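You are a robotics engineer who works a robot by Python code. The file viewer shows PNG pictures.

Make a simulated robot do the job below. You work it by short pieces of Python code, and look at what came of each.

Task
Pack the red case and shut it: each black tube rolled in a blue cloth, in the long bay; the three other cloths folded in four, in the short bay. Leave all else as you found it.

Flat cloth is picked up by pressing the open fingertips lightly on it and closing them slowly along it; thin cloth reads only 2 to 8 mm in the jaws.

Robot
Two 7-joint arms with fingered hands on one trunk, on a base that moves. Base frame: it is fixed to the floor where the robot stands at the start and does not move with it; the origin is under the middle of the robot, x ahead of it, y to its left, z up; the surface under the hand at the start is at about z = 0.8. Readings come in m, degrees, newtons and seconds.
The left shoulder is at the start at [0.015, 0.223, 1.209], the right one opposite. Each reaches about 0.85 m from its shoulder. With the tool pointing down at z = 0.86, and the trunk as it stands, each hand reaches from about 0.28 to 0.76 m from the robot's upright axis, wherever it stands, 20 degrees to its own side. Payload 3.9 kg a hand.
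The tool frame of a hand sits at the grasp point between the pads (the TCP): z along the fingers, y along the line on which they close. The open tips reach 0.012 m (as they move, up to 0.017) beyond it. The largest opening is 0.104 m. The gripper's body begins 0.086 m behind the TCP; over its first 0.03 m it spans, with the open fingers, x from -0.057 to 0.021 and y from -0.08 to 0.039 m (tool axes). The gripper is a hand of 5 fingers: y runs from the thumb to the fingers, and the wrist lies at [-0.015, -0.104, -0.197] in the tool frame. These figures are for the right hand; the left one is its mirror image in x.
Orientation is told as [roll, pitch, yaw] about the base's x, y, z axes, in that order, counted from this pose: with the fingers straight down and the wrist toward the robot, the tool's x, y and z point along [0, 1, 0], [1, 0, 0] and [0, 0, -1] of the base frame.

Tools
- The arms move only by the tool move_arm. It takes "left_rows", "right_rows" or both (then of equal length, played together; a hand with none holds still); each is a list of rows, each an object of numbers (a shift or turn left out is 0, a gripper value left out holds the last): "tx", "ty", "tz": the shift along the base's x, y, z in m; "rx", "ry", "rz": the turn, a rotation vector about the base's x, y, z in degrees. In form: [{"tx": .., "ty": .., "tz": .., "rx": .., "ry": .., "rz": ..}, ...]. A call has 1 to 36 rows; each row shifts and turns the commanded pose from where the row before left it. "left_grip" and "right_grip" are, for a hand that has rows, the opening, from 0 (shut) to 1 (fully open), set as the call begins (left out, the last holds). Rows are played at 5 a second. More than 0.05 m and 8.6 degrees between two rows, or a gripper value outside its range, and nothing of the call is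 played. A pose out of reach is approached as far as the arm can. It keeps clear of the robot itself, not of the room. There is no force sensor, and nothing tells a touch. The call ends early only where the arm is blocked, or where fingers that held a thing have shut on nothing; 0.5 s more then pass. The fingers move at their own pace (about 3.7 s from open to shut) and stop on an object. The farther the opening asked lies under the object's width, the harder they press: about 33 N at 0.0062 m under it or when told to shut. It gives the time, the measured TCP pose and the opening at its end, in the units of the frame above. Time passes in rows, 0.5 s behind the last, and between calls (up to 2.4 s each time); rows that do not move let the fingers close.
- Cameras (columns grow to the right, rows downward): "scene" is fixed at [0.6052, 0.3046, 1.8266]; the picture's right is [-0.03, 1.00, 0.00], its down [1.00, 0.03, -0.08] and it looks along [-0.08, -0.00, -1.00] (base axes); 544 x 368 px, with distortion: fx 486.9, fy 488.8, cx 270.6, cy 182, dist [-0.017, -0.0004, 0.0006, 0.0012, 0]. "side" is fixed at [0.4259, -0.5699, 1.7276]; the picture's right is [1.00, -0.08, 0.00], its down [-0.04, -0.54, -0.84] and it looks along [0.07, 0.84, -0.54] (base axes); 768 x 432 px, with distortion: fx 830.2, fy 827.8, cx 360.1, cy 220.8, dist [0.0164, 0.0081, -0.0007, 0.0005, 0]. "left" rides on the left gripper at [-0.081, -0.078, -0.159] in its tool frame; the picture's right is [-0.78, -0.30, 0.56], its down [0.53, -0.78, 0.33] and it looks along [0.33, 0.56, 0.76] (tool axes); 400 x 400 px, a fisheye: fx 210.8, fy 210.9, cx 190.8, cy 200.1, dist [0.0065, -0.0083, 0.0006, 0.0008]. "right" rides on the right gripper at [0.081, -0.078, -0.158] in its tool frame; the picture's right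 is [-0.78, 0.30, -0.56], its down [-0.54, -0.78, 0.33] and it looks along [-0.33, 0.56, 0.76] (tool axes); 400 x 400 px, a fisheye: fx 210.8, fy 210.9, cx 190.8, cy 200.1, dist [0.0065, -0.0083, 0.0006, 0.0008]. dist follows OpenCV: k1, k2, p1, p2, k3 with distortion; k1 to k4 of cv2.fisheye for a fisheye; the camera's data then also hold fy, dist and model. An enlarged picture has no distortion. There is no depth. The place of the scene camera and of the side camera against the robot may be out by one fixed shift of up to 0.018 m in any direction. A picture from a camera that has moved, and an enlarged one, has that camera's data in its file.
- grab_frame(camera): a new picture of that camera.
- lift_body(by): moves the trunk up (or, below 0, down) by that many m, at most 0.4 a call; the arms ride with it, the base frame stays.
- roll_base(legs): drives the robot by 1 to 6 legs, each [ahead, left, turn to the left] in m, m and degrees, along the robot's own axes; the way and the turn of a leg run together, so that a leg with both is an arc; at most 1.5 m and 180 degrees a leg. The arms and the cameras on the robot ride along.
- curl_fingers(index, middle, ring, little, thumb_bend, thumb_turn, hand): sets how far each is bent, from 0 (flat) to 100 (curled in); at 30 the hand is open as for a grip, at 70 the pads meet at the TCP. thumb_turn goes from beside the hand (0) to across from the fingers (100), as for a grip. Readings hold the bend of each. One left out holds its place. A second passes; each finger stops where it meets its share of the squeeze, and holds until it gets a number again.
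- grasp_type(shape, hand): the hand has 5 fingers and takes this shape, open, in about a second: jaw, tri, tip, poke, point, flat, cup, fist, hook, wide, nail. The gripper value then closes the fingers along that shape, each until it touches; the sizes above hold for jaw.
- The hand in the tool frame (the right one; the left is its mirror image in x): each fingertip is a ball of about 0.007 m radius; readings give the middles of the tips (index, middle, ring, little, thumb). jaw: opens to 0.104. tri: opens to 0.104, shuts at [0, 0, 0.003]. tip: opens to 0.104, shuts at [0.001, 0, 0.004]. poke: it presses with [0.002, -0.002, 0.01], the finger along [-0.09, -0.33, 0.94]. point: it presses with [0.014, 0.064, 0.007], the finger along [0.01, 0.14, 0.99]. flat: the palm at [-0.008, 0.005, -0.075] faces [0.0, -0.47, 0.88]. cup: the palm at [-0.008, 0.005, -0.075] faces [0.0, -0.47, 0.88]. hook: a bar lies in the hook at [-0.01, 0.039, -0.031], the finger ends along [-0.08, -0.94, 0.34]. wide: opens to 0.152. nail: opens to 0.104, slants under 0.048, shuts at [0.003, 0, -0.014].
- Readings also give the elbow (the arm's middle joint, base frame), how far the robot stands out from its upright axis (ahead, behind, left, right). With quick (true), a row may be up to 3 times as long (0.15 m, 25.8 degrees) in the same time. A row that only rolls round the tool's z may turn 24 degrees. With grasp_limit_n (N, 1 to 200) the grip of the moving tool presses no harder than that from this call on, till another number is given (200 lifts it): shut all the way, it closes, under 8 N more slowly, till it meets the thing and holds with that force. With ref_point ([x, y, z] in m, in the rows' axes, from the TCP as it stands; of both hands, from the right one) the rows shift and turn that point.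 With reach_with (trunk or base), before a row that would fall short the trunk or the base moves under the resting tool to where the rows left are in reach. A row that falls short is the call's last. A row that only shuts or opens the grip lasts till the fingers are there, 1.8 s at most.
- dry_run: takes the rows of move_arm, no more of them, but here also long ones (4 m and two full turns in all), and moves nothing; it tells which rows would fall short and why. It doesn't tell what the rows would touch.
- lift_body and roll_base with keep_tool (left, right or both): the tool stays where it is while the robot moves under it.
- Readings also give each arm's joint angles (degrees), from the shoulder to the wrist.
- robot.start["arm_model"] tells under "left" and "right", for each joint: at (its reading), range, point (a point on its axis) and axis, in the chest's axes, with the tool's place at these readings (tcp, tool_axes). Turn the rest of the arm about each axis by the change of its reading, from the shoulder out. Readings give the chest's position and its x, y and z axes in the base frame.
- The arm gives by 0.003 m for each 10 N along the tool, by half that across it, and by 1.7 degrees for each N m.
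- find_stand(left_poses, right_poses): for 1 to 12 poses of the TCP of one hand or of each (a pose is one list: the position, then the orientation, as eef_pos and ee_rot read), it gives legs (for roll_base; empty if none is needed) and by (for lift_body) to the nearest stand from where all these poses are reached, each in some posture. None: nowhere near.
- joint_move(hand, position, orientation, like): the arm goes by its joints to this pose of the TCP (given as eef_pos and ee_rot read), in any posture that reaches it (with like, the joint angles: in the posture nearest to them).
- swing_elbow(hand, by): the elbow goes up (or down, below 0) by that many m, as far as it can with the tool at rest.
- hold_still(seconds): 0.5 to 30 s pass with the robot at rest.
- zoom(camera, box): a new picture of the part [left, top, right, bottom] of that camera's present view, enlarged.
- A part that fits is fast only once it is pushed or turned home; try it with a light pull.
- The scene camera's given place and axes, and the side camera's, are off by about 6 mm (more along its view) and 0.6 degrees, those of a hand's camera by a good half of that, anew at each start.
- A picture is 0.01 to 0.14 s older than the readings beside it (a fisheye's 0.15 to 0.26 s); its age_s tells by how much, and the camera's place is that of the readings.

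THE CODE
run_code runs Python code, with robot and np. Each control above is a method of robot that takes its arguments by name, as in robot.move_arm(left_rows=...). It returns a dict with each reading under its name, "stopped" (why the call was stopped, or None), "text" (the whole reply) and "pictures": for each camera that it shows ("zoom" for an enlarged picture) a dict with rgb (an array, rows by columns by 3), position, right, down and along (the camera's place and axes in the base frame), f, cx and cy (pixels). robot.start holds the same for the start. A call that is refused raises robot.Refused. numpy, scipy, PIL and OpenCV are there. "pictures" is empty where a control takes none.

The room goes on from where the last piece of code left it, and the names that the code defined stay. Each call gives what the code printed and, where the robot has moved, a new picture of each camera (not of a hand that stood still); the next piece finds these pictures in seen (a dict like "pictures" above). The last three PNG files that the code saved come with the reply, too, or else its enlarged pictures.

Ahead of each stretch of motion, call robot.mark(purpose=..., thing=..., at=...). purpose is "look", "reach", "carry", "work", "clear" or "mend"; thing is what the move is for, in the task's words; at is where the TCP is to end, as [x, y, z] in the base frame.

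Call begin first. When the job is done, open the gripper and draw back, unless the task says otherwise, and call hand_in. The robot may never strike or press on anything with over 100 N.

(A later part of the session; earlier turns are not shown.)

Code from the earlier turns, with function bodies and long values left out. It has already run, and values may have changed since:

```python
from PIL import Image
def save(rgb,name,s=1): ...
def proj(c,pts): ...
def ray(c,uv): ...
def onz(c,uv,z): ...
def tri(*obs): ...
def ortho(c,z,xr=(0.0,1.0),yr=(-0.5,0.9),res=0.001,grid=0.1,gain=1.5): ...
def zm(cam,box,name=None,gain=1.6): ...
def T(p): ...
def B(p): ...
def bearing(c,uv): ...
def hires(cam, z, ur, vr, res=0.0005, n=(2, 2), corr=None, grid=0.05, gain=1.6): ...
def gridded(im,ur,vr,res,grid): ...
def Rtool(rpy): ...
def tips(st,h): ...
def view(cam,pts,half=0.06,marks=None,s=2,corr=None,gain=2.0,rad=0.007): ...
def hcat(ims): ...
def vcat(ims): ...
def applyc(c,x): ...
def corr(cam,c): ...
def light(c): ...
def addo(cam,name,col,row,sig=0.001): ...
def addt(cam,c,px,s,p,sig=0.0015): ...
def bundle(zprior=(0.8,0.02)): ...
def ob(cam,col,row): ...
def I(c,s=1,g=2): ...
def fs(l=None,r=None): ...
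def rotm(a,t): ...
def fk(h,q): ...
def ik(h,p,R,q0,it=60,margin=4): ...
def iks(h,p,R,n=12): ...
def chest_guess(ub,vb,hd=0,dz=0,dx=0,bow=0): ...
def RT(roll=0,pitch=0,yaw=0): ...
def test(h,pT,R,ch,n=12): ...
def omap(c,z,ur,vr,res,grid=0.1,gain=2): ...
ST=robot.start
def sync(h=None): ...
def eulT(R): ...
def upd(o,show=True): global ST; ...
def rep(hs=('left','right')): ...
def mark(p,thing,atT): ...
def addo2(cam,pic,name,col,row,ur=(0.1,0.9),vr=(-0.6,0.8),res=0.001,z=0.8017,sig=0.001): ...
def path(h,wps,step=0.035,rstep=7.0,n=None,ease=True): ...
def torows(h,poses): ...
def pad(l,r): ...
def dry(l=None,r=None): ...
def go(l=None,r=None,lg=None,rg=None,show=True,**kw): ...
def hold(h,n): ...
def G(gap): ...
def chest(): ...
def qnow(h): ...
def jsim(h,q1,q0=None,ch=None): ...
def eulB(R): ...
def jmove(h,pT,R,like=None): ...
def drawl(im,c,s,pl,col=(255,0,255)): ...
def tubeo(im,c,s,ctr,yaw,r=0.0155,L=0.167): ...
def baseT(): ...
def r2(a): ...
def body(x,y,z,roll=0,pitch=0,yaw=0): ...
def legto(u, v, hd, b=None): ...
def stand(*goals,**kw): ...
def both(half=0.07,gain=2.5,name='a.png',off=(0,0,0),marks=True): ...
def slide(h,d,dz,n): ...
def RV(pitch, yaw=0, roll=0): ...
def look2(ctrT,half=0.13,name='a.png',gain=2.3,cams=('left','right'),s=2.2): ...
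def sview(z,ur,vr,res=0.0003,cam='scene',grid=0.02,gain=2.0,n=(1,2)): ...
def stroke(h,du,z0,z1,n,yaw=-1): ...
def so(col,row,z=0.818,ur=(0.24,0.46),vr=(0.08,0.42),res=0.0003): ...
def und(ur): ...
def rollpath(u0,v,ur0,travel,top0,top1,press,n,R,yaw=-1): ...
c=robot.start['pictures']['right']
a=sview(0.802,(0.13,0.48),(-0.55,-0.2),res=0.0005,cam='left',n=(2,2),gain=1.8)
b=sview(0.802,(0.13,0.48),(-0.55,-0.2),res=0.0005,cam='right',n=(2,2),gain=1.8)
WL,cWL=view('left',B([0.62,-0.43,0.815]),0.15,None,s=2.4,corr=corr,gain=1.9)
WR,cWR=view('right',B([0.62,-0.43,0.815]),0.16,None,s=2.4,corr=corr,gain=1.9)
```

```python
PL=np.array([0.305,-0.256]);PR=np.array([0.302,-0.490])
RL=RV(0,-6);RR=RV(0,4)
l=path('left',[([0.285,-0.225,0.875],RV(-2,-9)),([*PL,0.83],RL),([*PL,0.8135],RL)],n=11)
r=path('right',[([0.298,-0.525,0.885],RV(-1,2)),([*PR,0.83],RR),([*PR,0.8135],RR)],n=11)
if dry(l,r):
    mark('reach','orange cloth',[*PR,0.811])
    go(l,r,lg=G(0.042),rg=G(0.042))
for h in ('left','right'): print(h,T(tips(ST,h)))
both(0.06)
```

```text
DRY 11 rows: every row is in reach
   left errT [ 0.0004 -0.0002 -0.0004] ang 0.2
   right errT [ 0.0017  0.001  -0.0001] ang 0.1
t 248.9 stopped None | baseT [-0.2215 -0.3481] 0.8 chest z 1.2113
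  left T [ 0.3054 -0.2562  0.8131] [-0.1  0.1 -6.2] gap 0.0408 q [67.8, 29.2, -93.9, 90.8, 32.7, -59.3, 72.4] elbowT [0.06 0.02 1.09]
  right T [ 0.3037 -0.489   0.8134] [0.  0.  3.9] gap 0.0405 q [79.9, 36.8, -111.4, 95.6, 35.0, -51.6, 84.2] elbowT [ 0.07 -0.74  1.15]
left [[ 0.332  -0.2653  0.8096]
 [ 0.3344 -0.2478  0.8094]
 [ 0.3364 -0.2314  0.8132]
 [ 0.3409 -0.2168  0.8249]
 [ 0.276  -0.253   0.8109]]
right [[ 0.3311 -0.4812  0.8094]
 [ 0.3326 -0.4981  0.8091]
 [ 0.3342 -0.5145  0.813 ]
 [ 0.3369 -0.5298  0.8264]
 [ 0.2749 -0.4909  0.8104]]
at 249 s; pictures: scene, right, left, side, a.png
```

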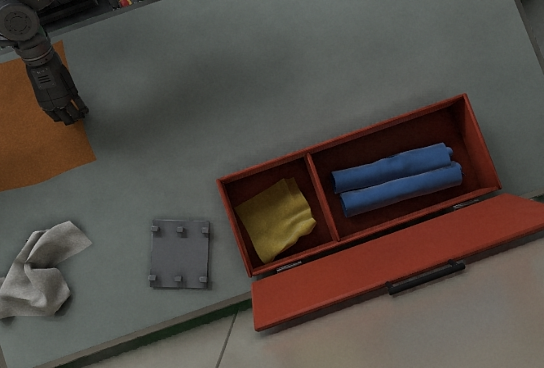

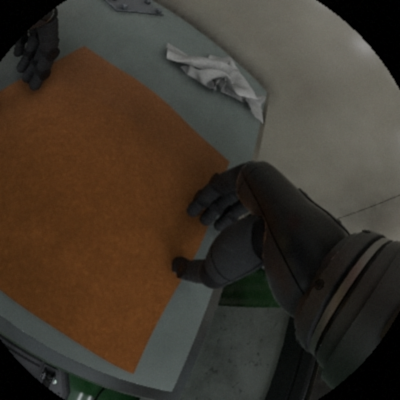

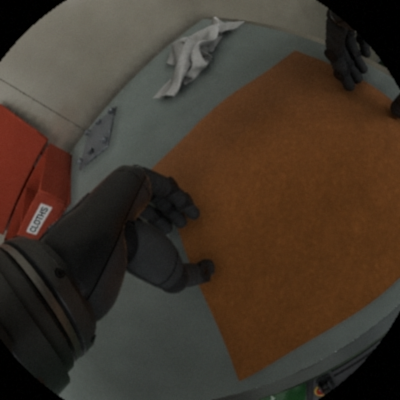

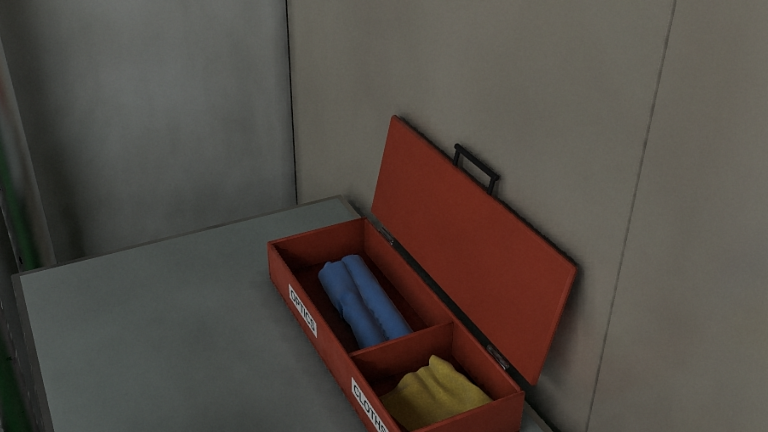

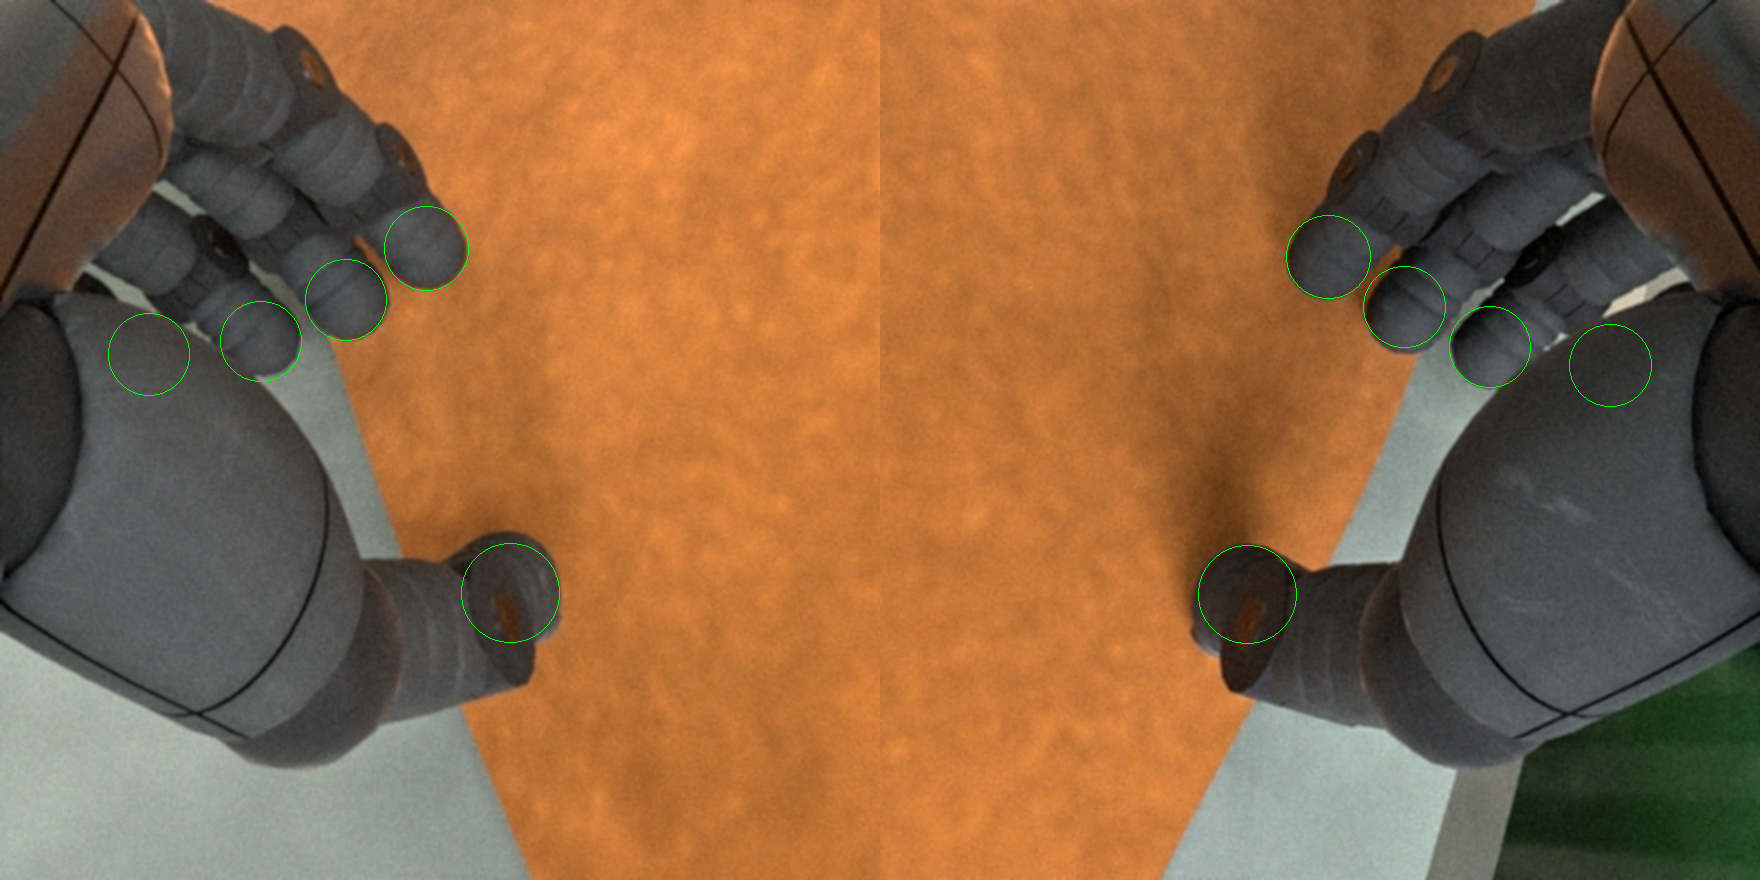

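```python
mark('reach','orange cloth',[*PR,0.811])
go(path('left',[([*PL,0.8109],RL)],n=1),path('right',[([PR[0]-0.0005,PR[1],0.8106],RR)],n=1))
go(hold('left',1),hold('right',1),lg=0,rg=0)
both(0.06)
```

```text
left errT [ 0.0006 -0.0001  0.0013] ang 0.3
   right errT [0.0013 0.0011 0.002 ] ang 0.1
t 249.6 stopped None | baseT [-0.2215 -0.3481] 0.8 chest z 1.2114
  left T [ 0.3056 -0.2561  0.8122] [-0.2 -0.1 -6.2] gap 0.0411 q [67.7, 29.1, -93.9, 90.6, 32.5, -59.1, 72.4] elbowT [0.06 0.02 1.09]
  right T [ 0.3028 -0.4889  0.8126] [0.  0.  3.9] gap 0.0408 q [79.7, 36.7, -111.3, 95.6, 34.8, -51.6, 84.2] elbowT [ 0.07 -0.74  1.15]
   left errT [0.0004 0.0002 0.0009] ang 0.2
   right errT [0.0012 0.0014 0.001 ] ang 0.1
t 254.7 stopped None | baseT [-0.2215 -0.3481] 0.8 chest z 1.2114
  left T [ 0.3054 -0.2558  0.8118] [-0.1  0.  -6.2] gap 0.0 q [67.7, 29.1, -93.9, 90.6, 32.6, -59.1, 72.3] elbowT [0.06 0.02 1.09]
  right T [ 0.3027 -0.4886  0.8116] [ 0.  -0.1  3.9] gap 0.0 q [79.5, 36.7, -111.3, 95.6, 34.6, -51.6, 84.4] elbowT [ 0.07 -0.74  1.15]
at 255 s; pictures: scene, right, left, side, a.png
```

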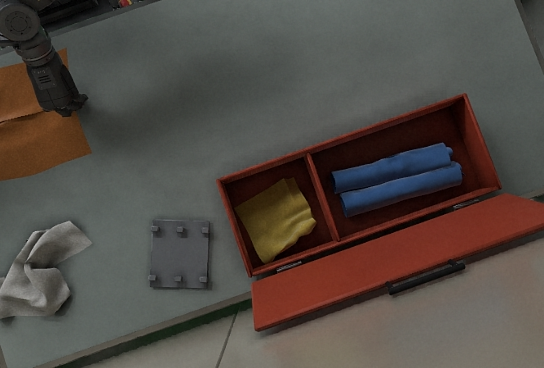

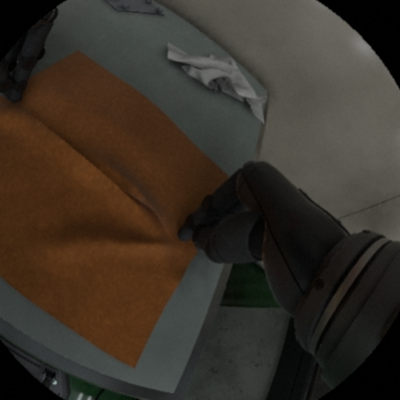

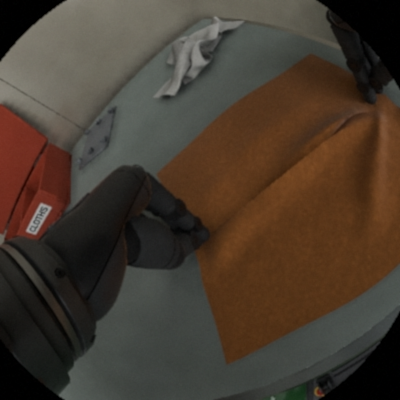

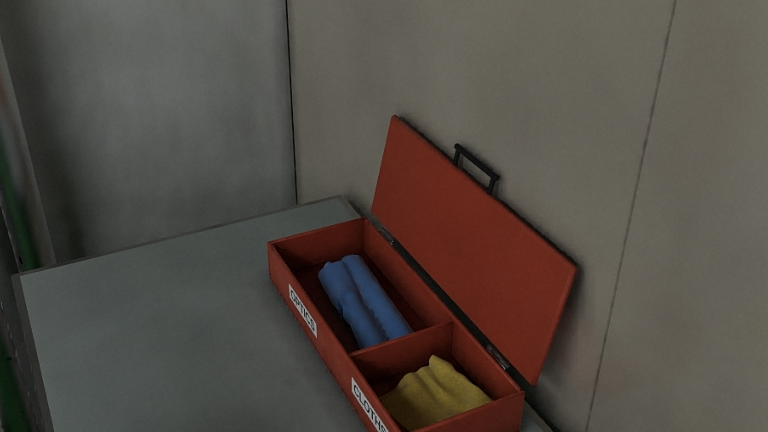

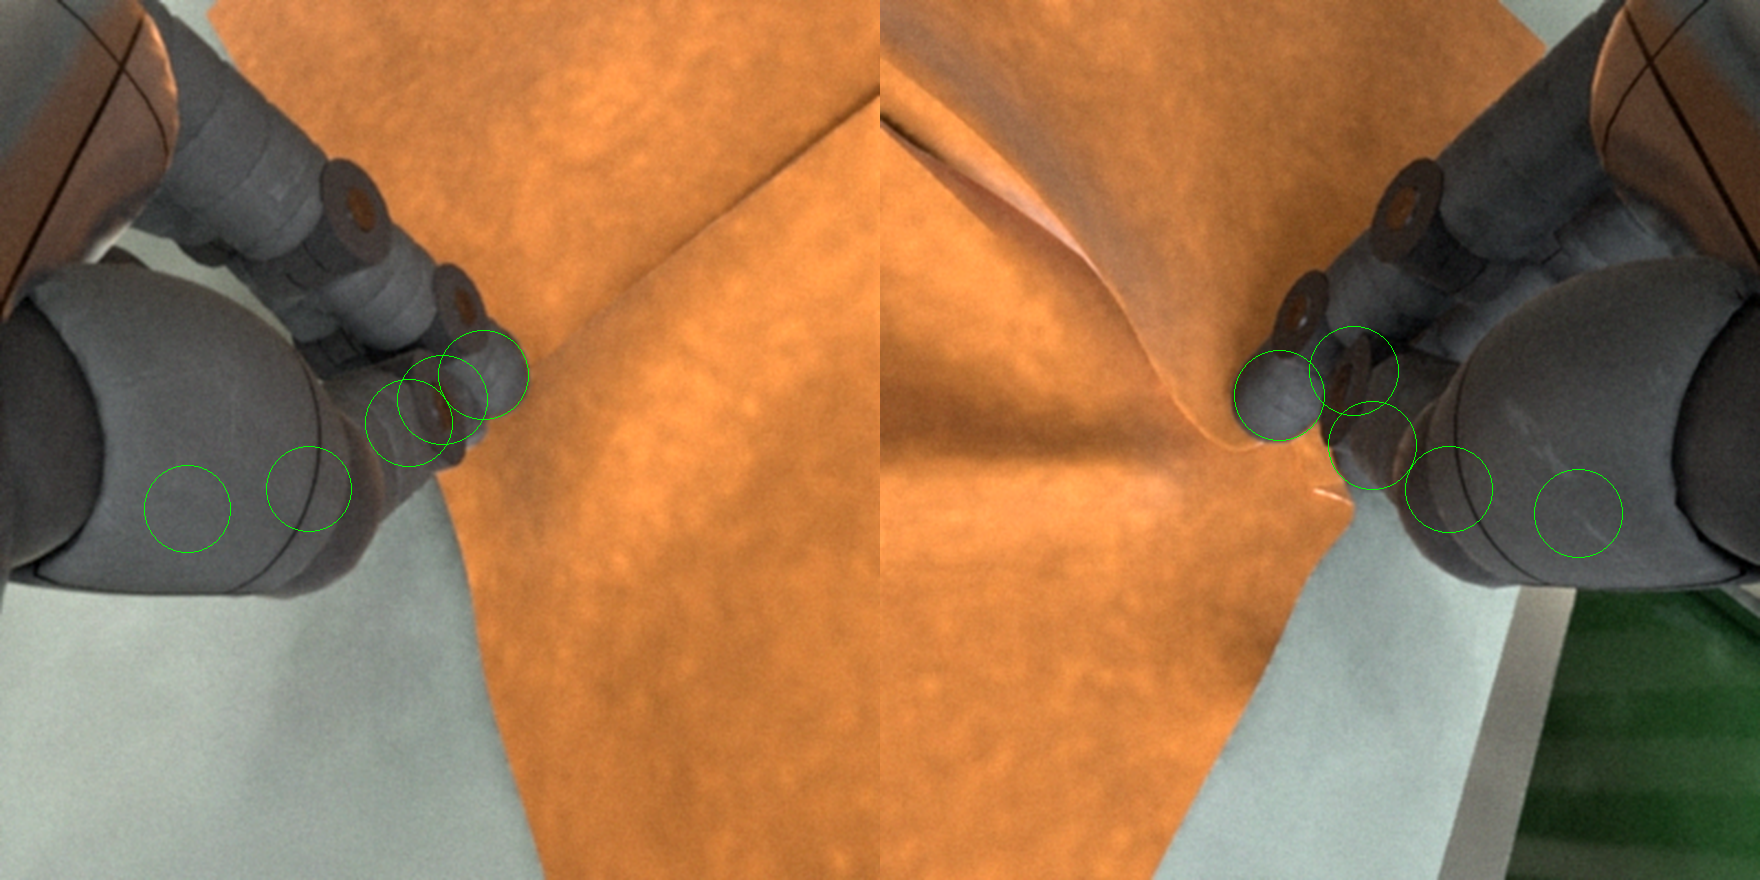

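```python
for h in ('left','right'): print(h,np.array(ST[h+'_fingertips']))
a=sview(0.802,(0.13,0.48),(-0.55,-0.2),res=0.0005,cam='left',n=(2,2),gain=1.8)
b=sview(0.802,(0.13,0.48),(-0.55,-0.2),res=0.0005,cam='right',n=(2,2),gain=1.8)
hcat([a,b]).save('a.png')
hcat([view('left',np.array(ST['right_eef_pos']),0.05,None,s=2.2,corr=corr,gain=2.2)[0],view('right',np.array(ST['left_eef_pos']),0.05,None,s=2.2,corr=corr,gain=2.2)[0]]).save('b.png')
```

```text
left [[-0.0072  0.0023  0.0036]
 [ 0.0076  0.0015  0.0027]
 [ 0.0285  0.0001  0.0014]
 [ 0.0435  0.0021 -0.0113]
 [-0.0004  0.001   0.0008]]
right [[ 0.0056  0.      0.0034]
 [-0.0123  0.0005  0.0023]
 [-0.0274  0.0002  0.0007]
 [-0.0434  0.002  -0.0123]
 [-0.0027  0.0079 -0.0018]]
at 259 s; pictures: a.png, b.png
```

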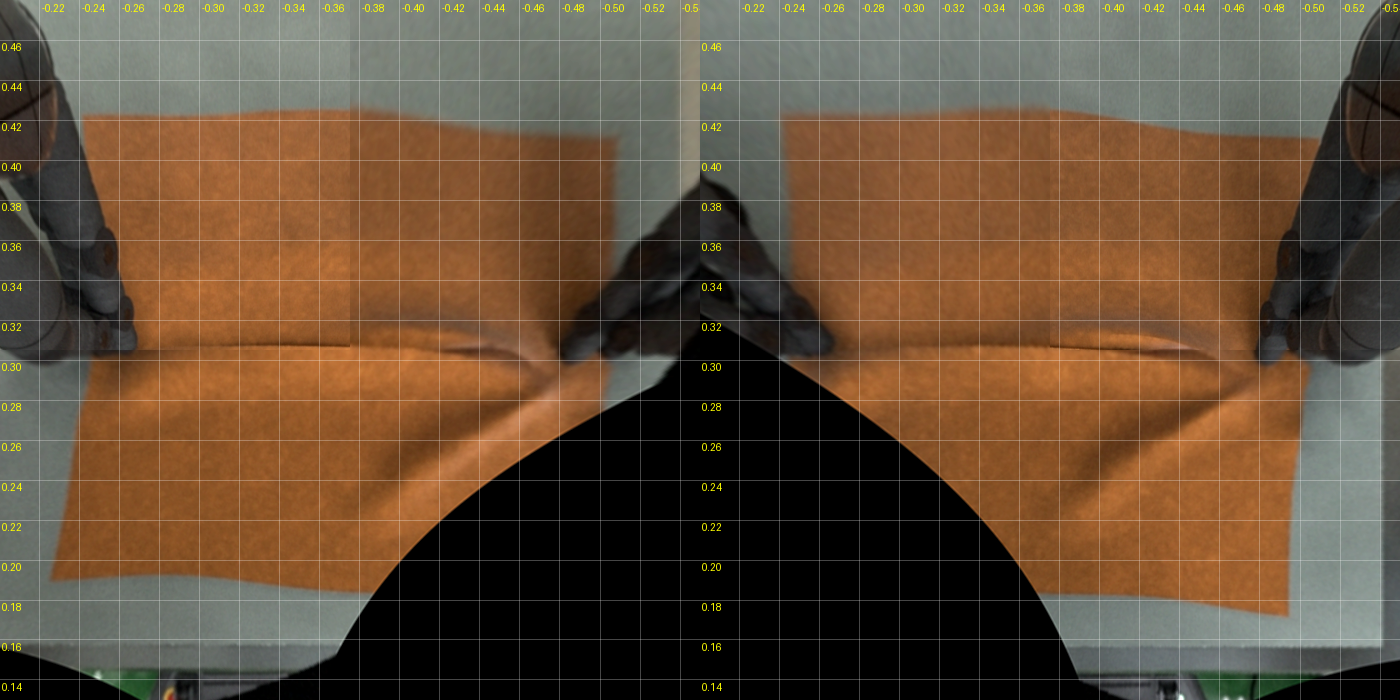

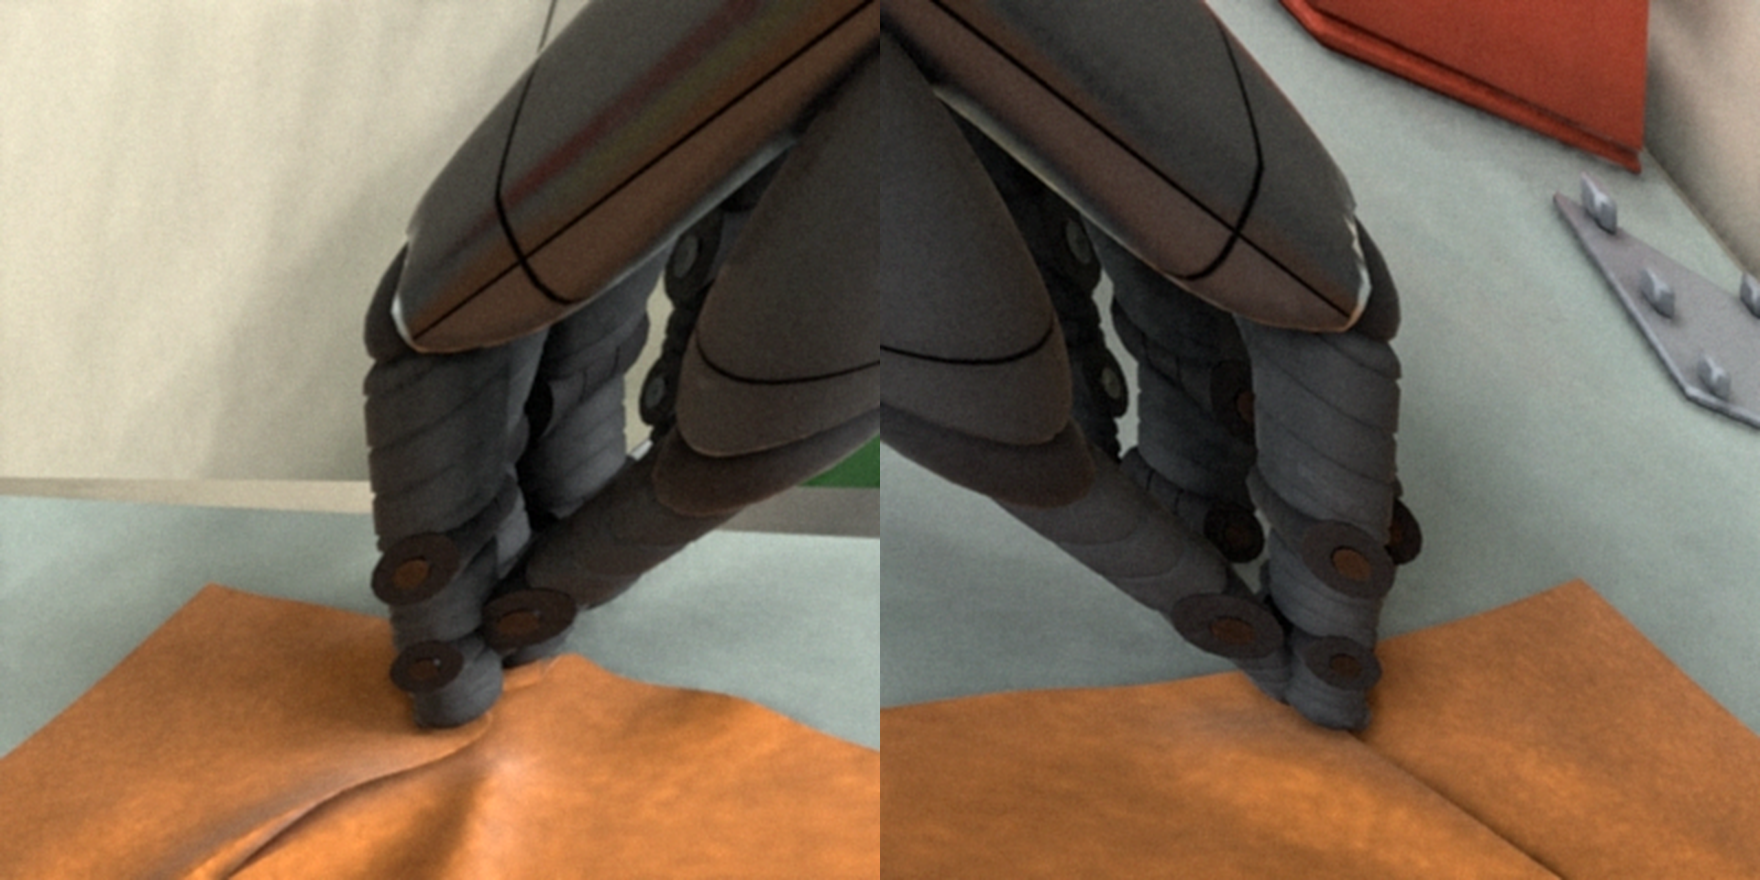

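```python
mark('mend','orange cloth',[*PR,0.811])
go(None,hold('right',1),rg=G(0.042))
print(np.array(ST['right_fingertips']))
b=sview(0.802,(0.13,0.48),(-0.55,-0.2),res=0.0005,cam='right',n=(2,2),gain=1.8)
a=sview(0.802,(0.13,0.48),(-0.55,-0.2),res=0.0005,cam='left',n=(2,2),gain=1.8)
hcat([a,b]).save('a.png')
hcat([view('left',np.array(ST['right_eef_pos']),0.05,None,s=2.2,corr=corr,gain=2.2)[0],view('right',np.array(ST['right_eef_pos']),0.06,None,s=2.2,corr=corr,gain=2.2)[0]]).save('b.png')
```

```text
right errT [0.0014 0.0011 0.0012] ang 0.1
t 261.2 stopped None | baseT [-0.2215 -0.3481] 0.8 chest z 1.2113
  right T [ 0.3029 -0.4889  0.8118] [ 0.  -0.1  3.9] gap 0.0367 q [79.6, 36.7, -111.3, 95.5, 34.5, -51.6, 84.4] elbowT [ 0.07 -0.74  1.15]
[[ 0.0058  0.0236  0.0027]
 [-0.011   0.0283  0.0028]
 [-0.0271  0.0281  0.0005]
 [-0.0423  0.0287 -0.0123]
 [ 0.0014 -0.0132 -0.0001]]
at 262 s; pictures: scene, right, side, a.png, b.png
```

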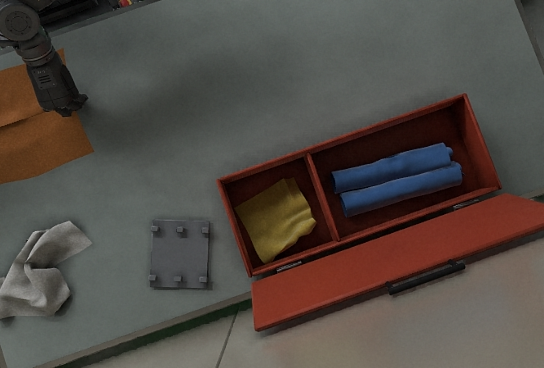

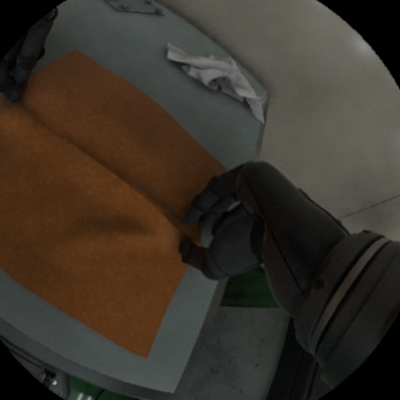

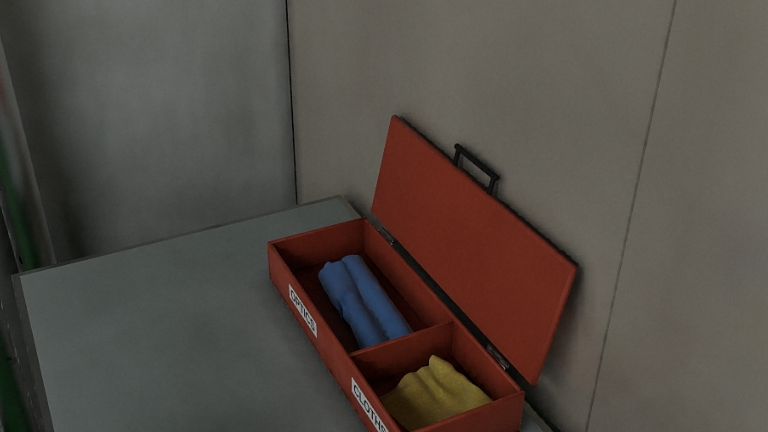

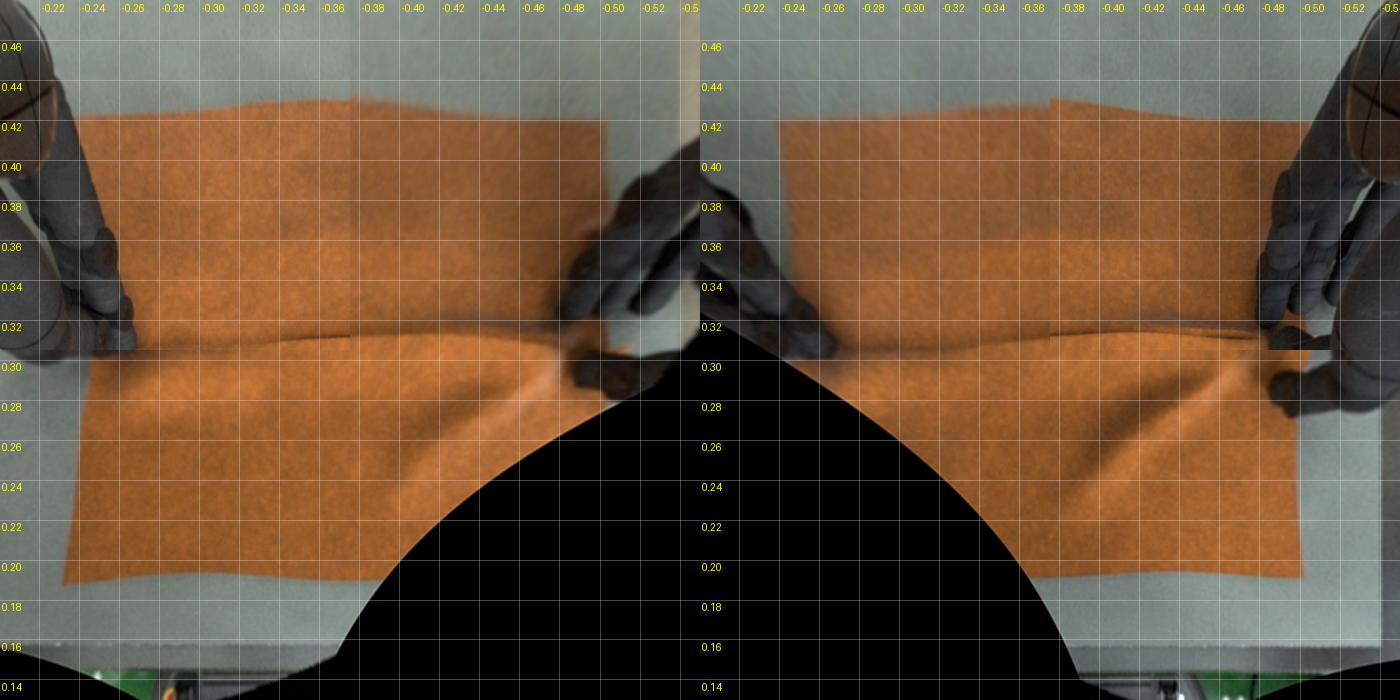

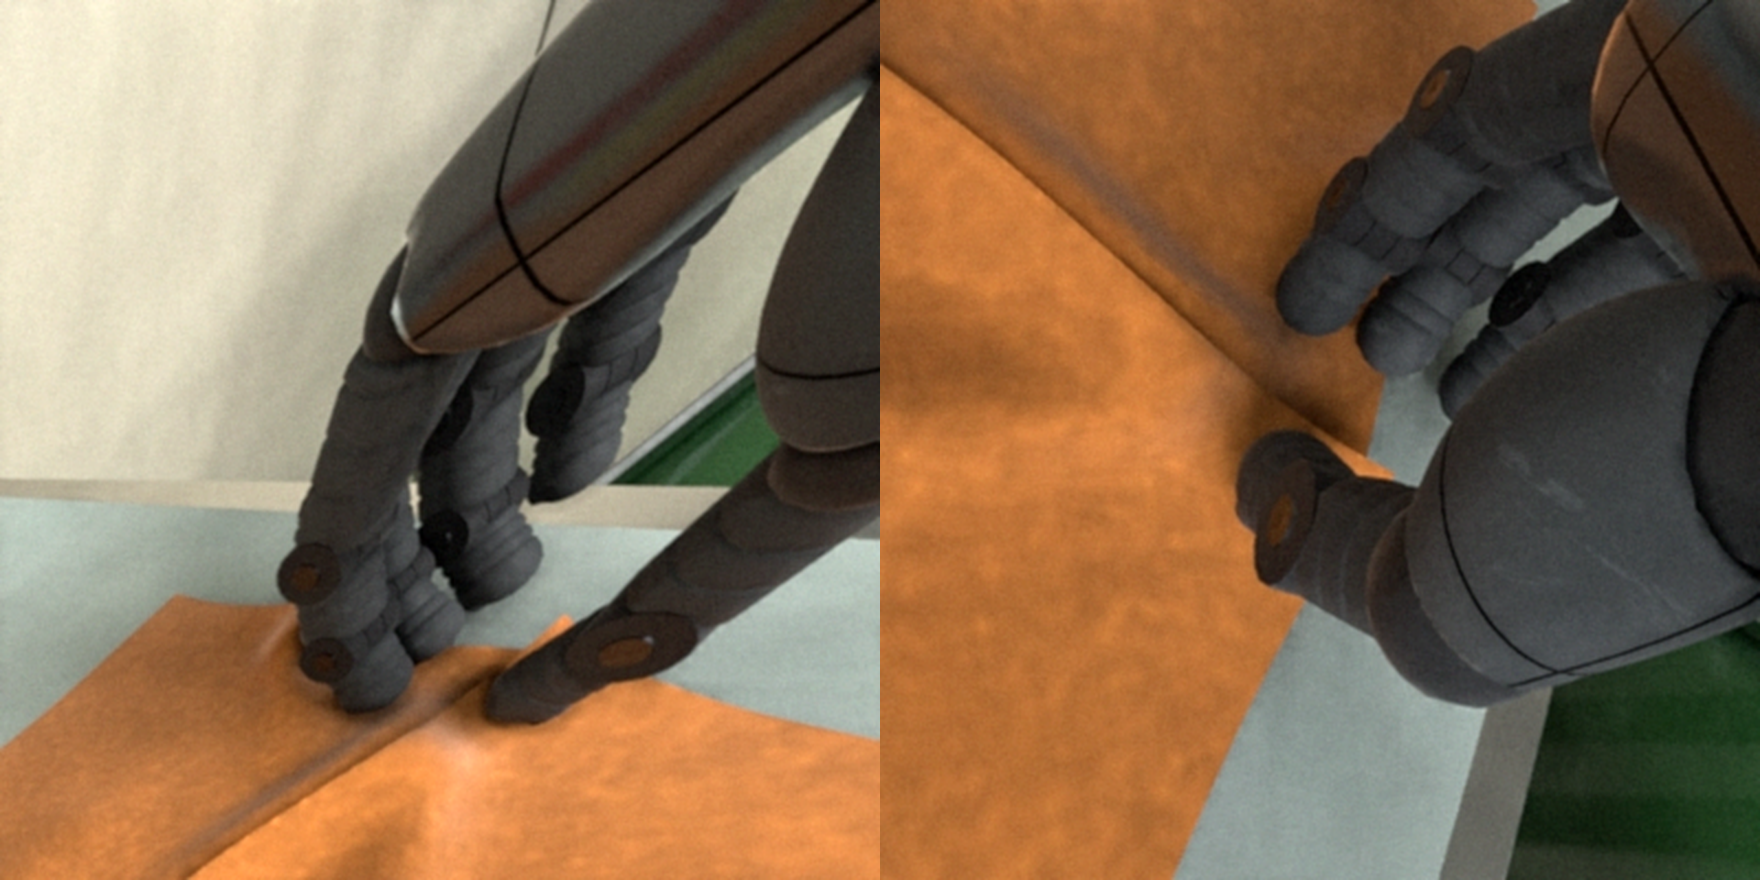

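```python
o=robot.grab_frame(camera='right');print([k for k in o.keys()]);print(o['text'][:600])
b=sview(0.804,(0.17,0.44),(-0.55,-0.38),res=0.0003,cam='right',n=(1,1),gain=2.0)
a=sview(0.804,(0.17,0.44),(-0.55,-0.38),res=0.0003,cam='left',n=(1,1),gain=2.0)
hcat([a,b]).save('a.png')
hcat([view('left',np.array(ST['right_eef_pos']),0.04,None,s=2.2,corr=corr,gain=2.2)[0],view('right',np.array(ST['left_eef_pos']),0.04,None,s=2.2,corr=corr,gain=2.2)[0]]).save('b.png')
```

```text
['stopped', 'text', 'taken', 'pictures']
taken
at 262 s; pictures: a.png, b.png
```

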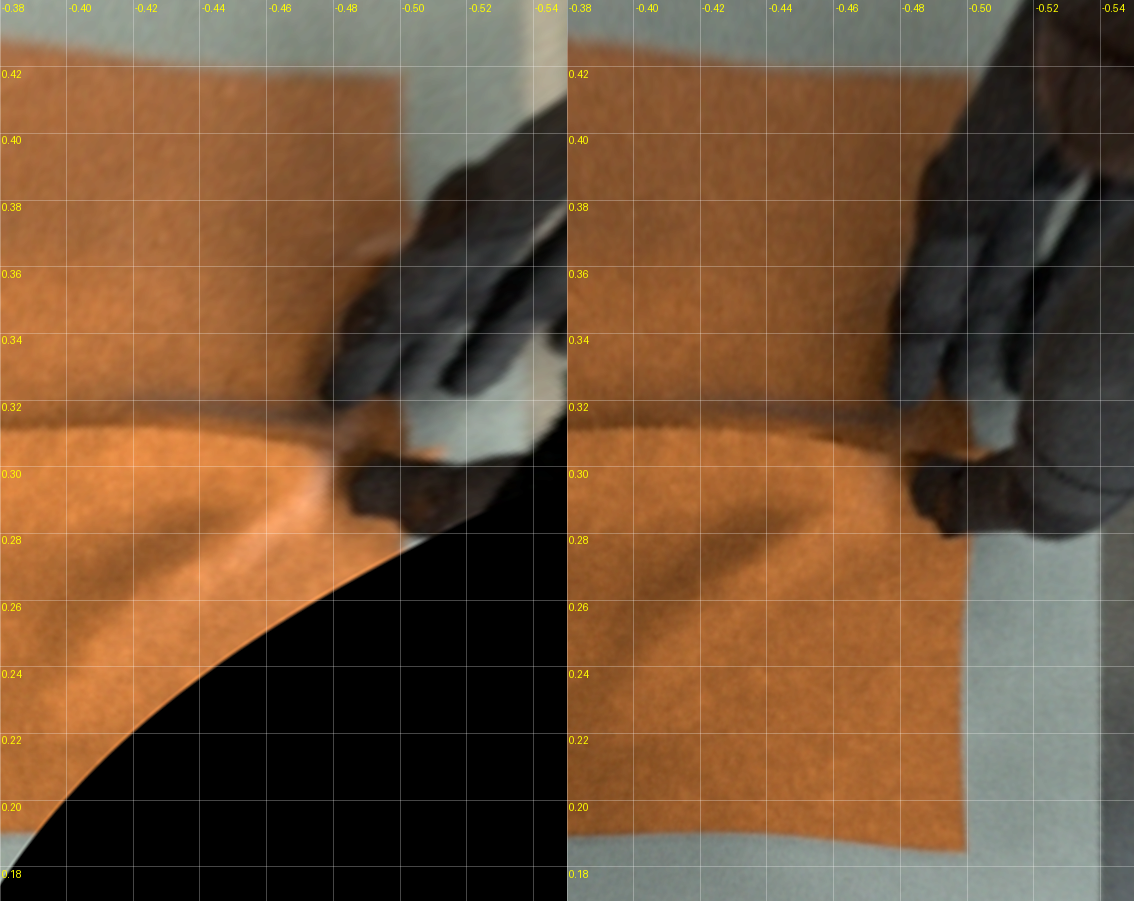

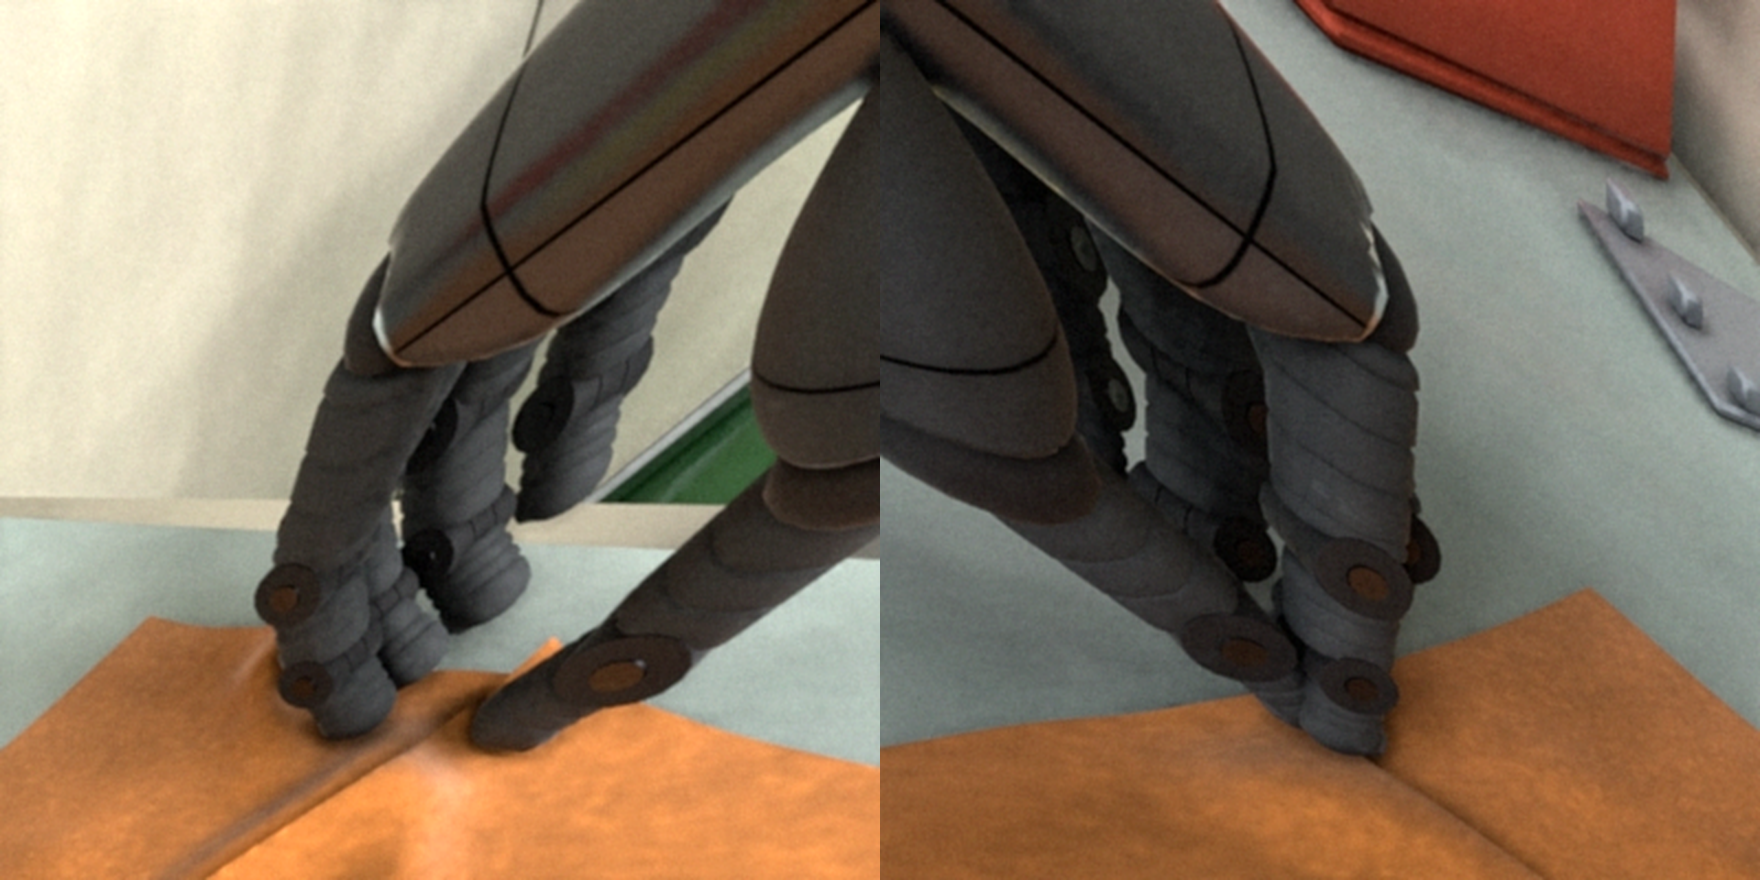

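```python
mark('mend','orange cloth',[*PR,0.811])
go(None,hold('right',1),rg=G(0.078))
print(np.array(ST['right_fingertips']))
hcat([view('left',np.array(ST['right_eef_pos']),0.06,None,s=2.2,corr=corr,gain=2.2)[0],view('right',np.array(ST['right_eef_pos']),0.07,None,s=2.2,corr=corr,gain=2.2)[0]]).save('b.png')
b=sview(0.802,(0.13,0.48),(-0.55,-0.2),res=0.0005,cam='right',n=(2,2),gain=1.8)
a=sview(0.802,(0.13,0.48),(-0.55,-0.2),res=0.0005,cam='left',n=(2,2),gain=1.8)
hcat([a,b]).save('a.png')
```

```text
right errT [0.0012 0.0014 0.0013] ang 0.2
t 263.4 stopped None | baseT [-0.2215 -0.3481] 0.8 chest z 1.2114
  right T [ 0.3027 -0.4886  0.8119] [-0.  -0.2  3.9] gap 0.0809 q [79.5, 36.7, -111.3, 95.7, 34.3, -51.6, 84.5] elbowT [ 0.07 -0.74  1.15]
[[ 0.0062  0.0451  0.0044]
 [-0.0109  0.0517  0.0025]
 [-0.0281  0.0459  0.0001]
 [-0.0432  0.0465 -0.0141]
 [ 0.0003 -0.0479  0.0029]]
at 265 s; pictures: scene, right, side, b.png, a.png
```

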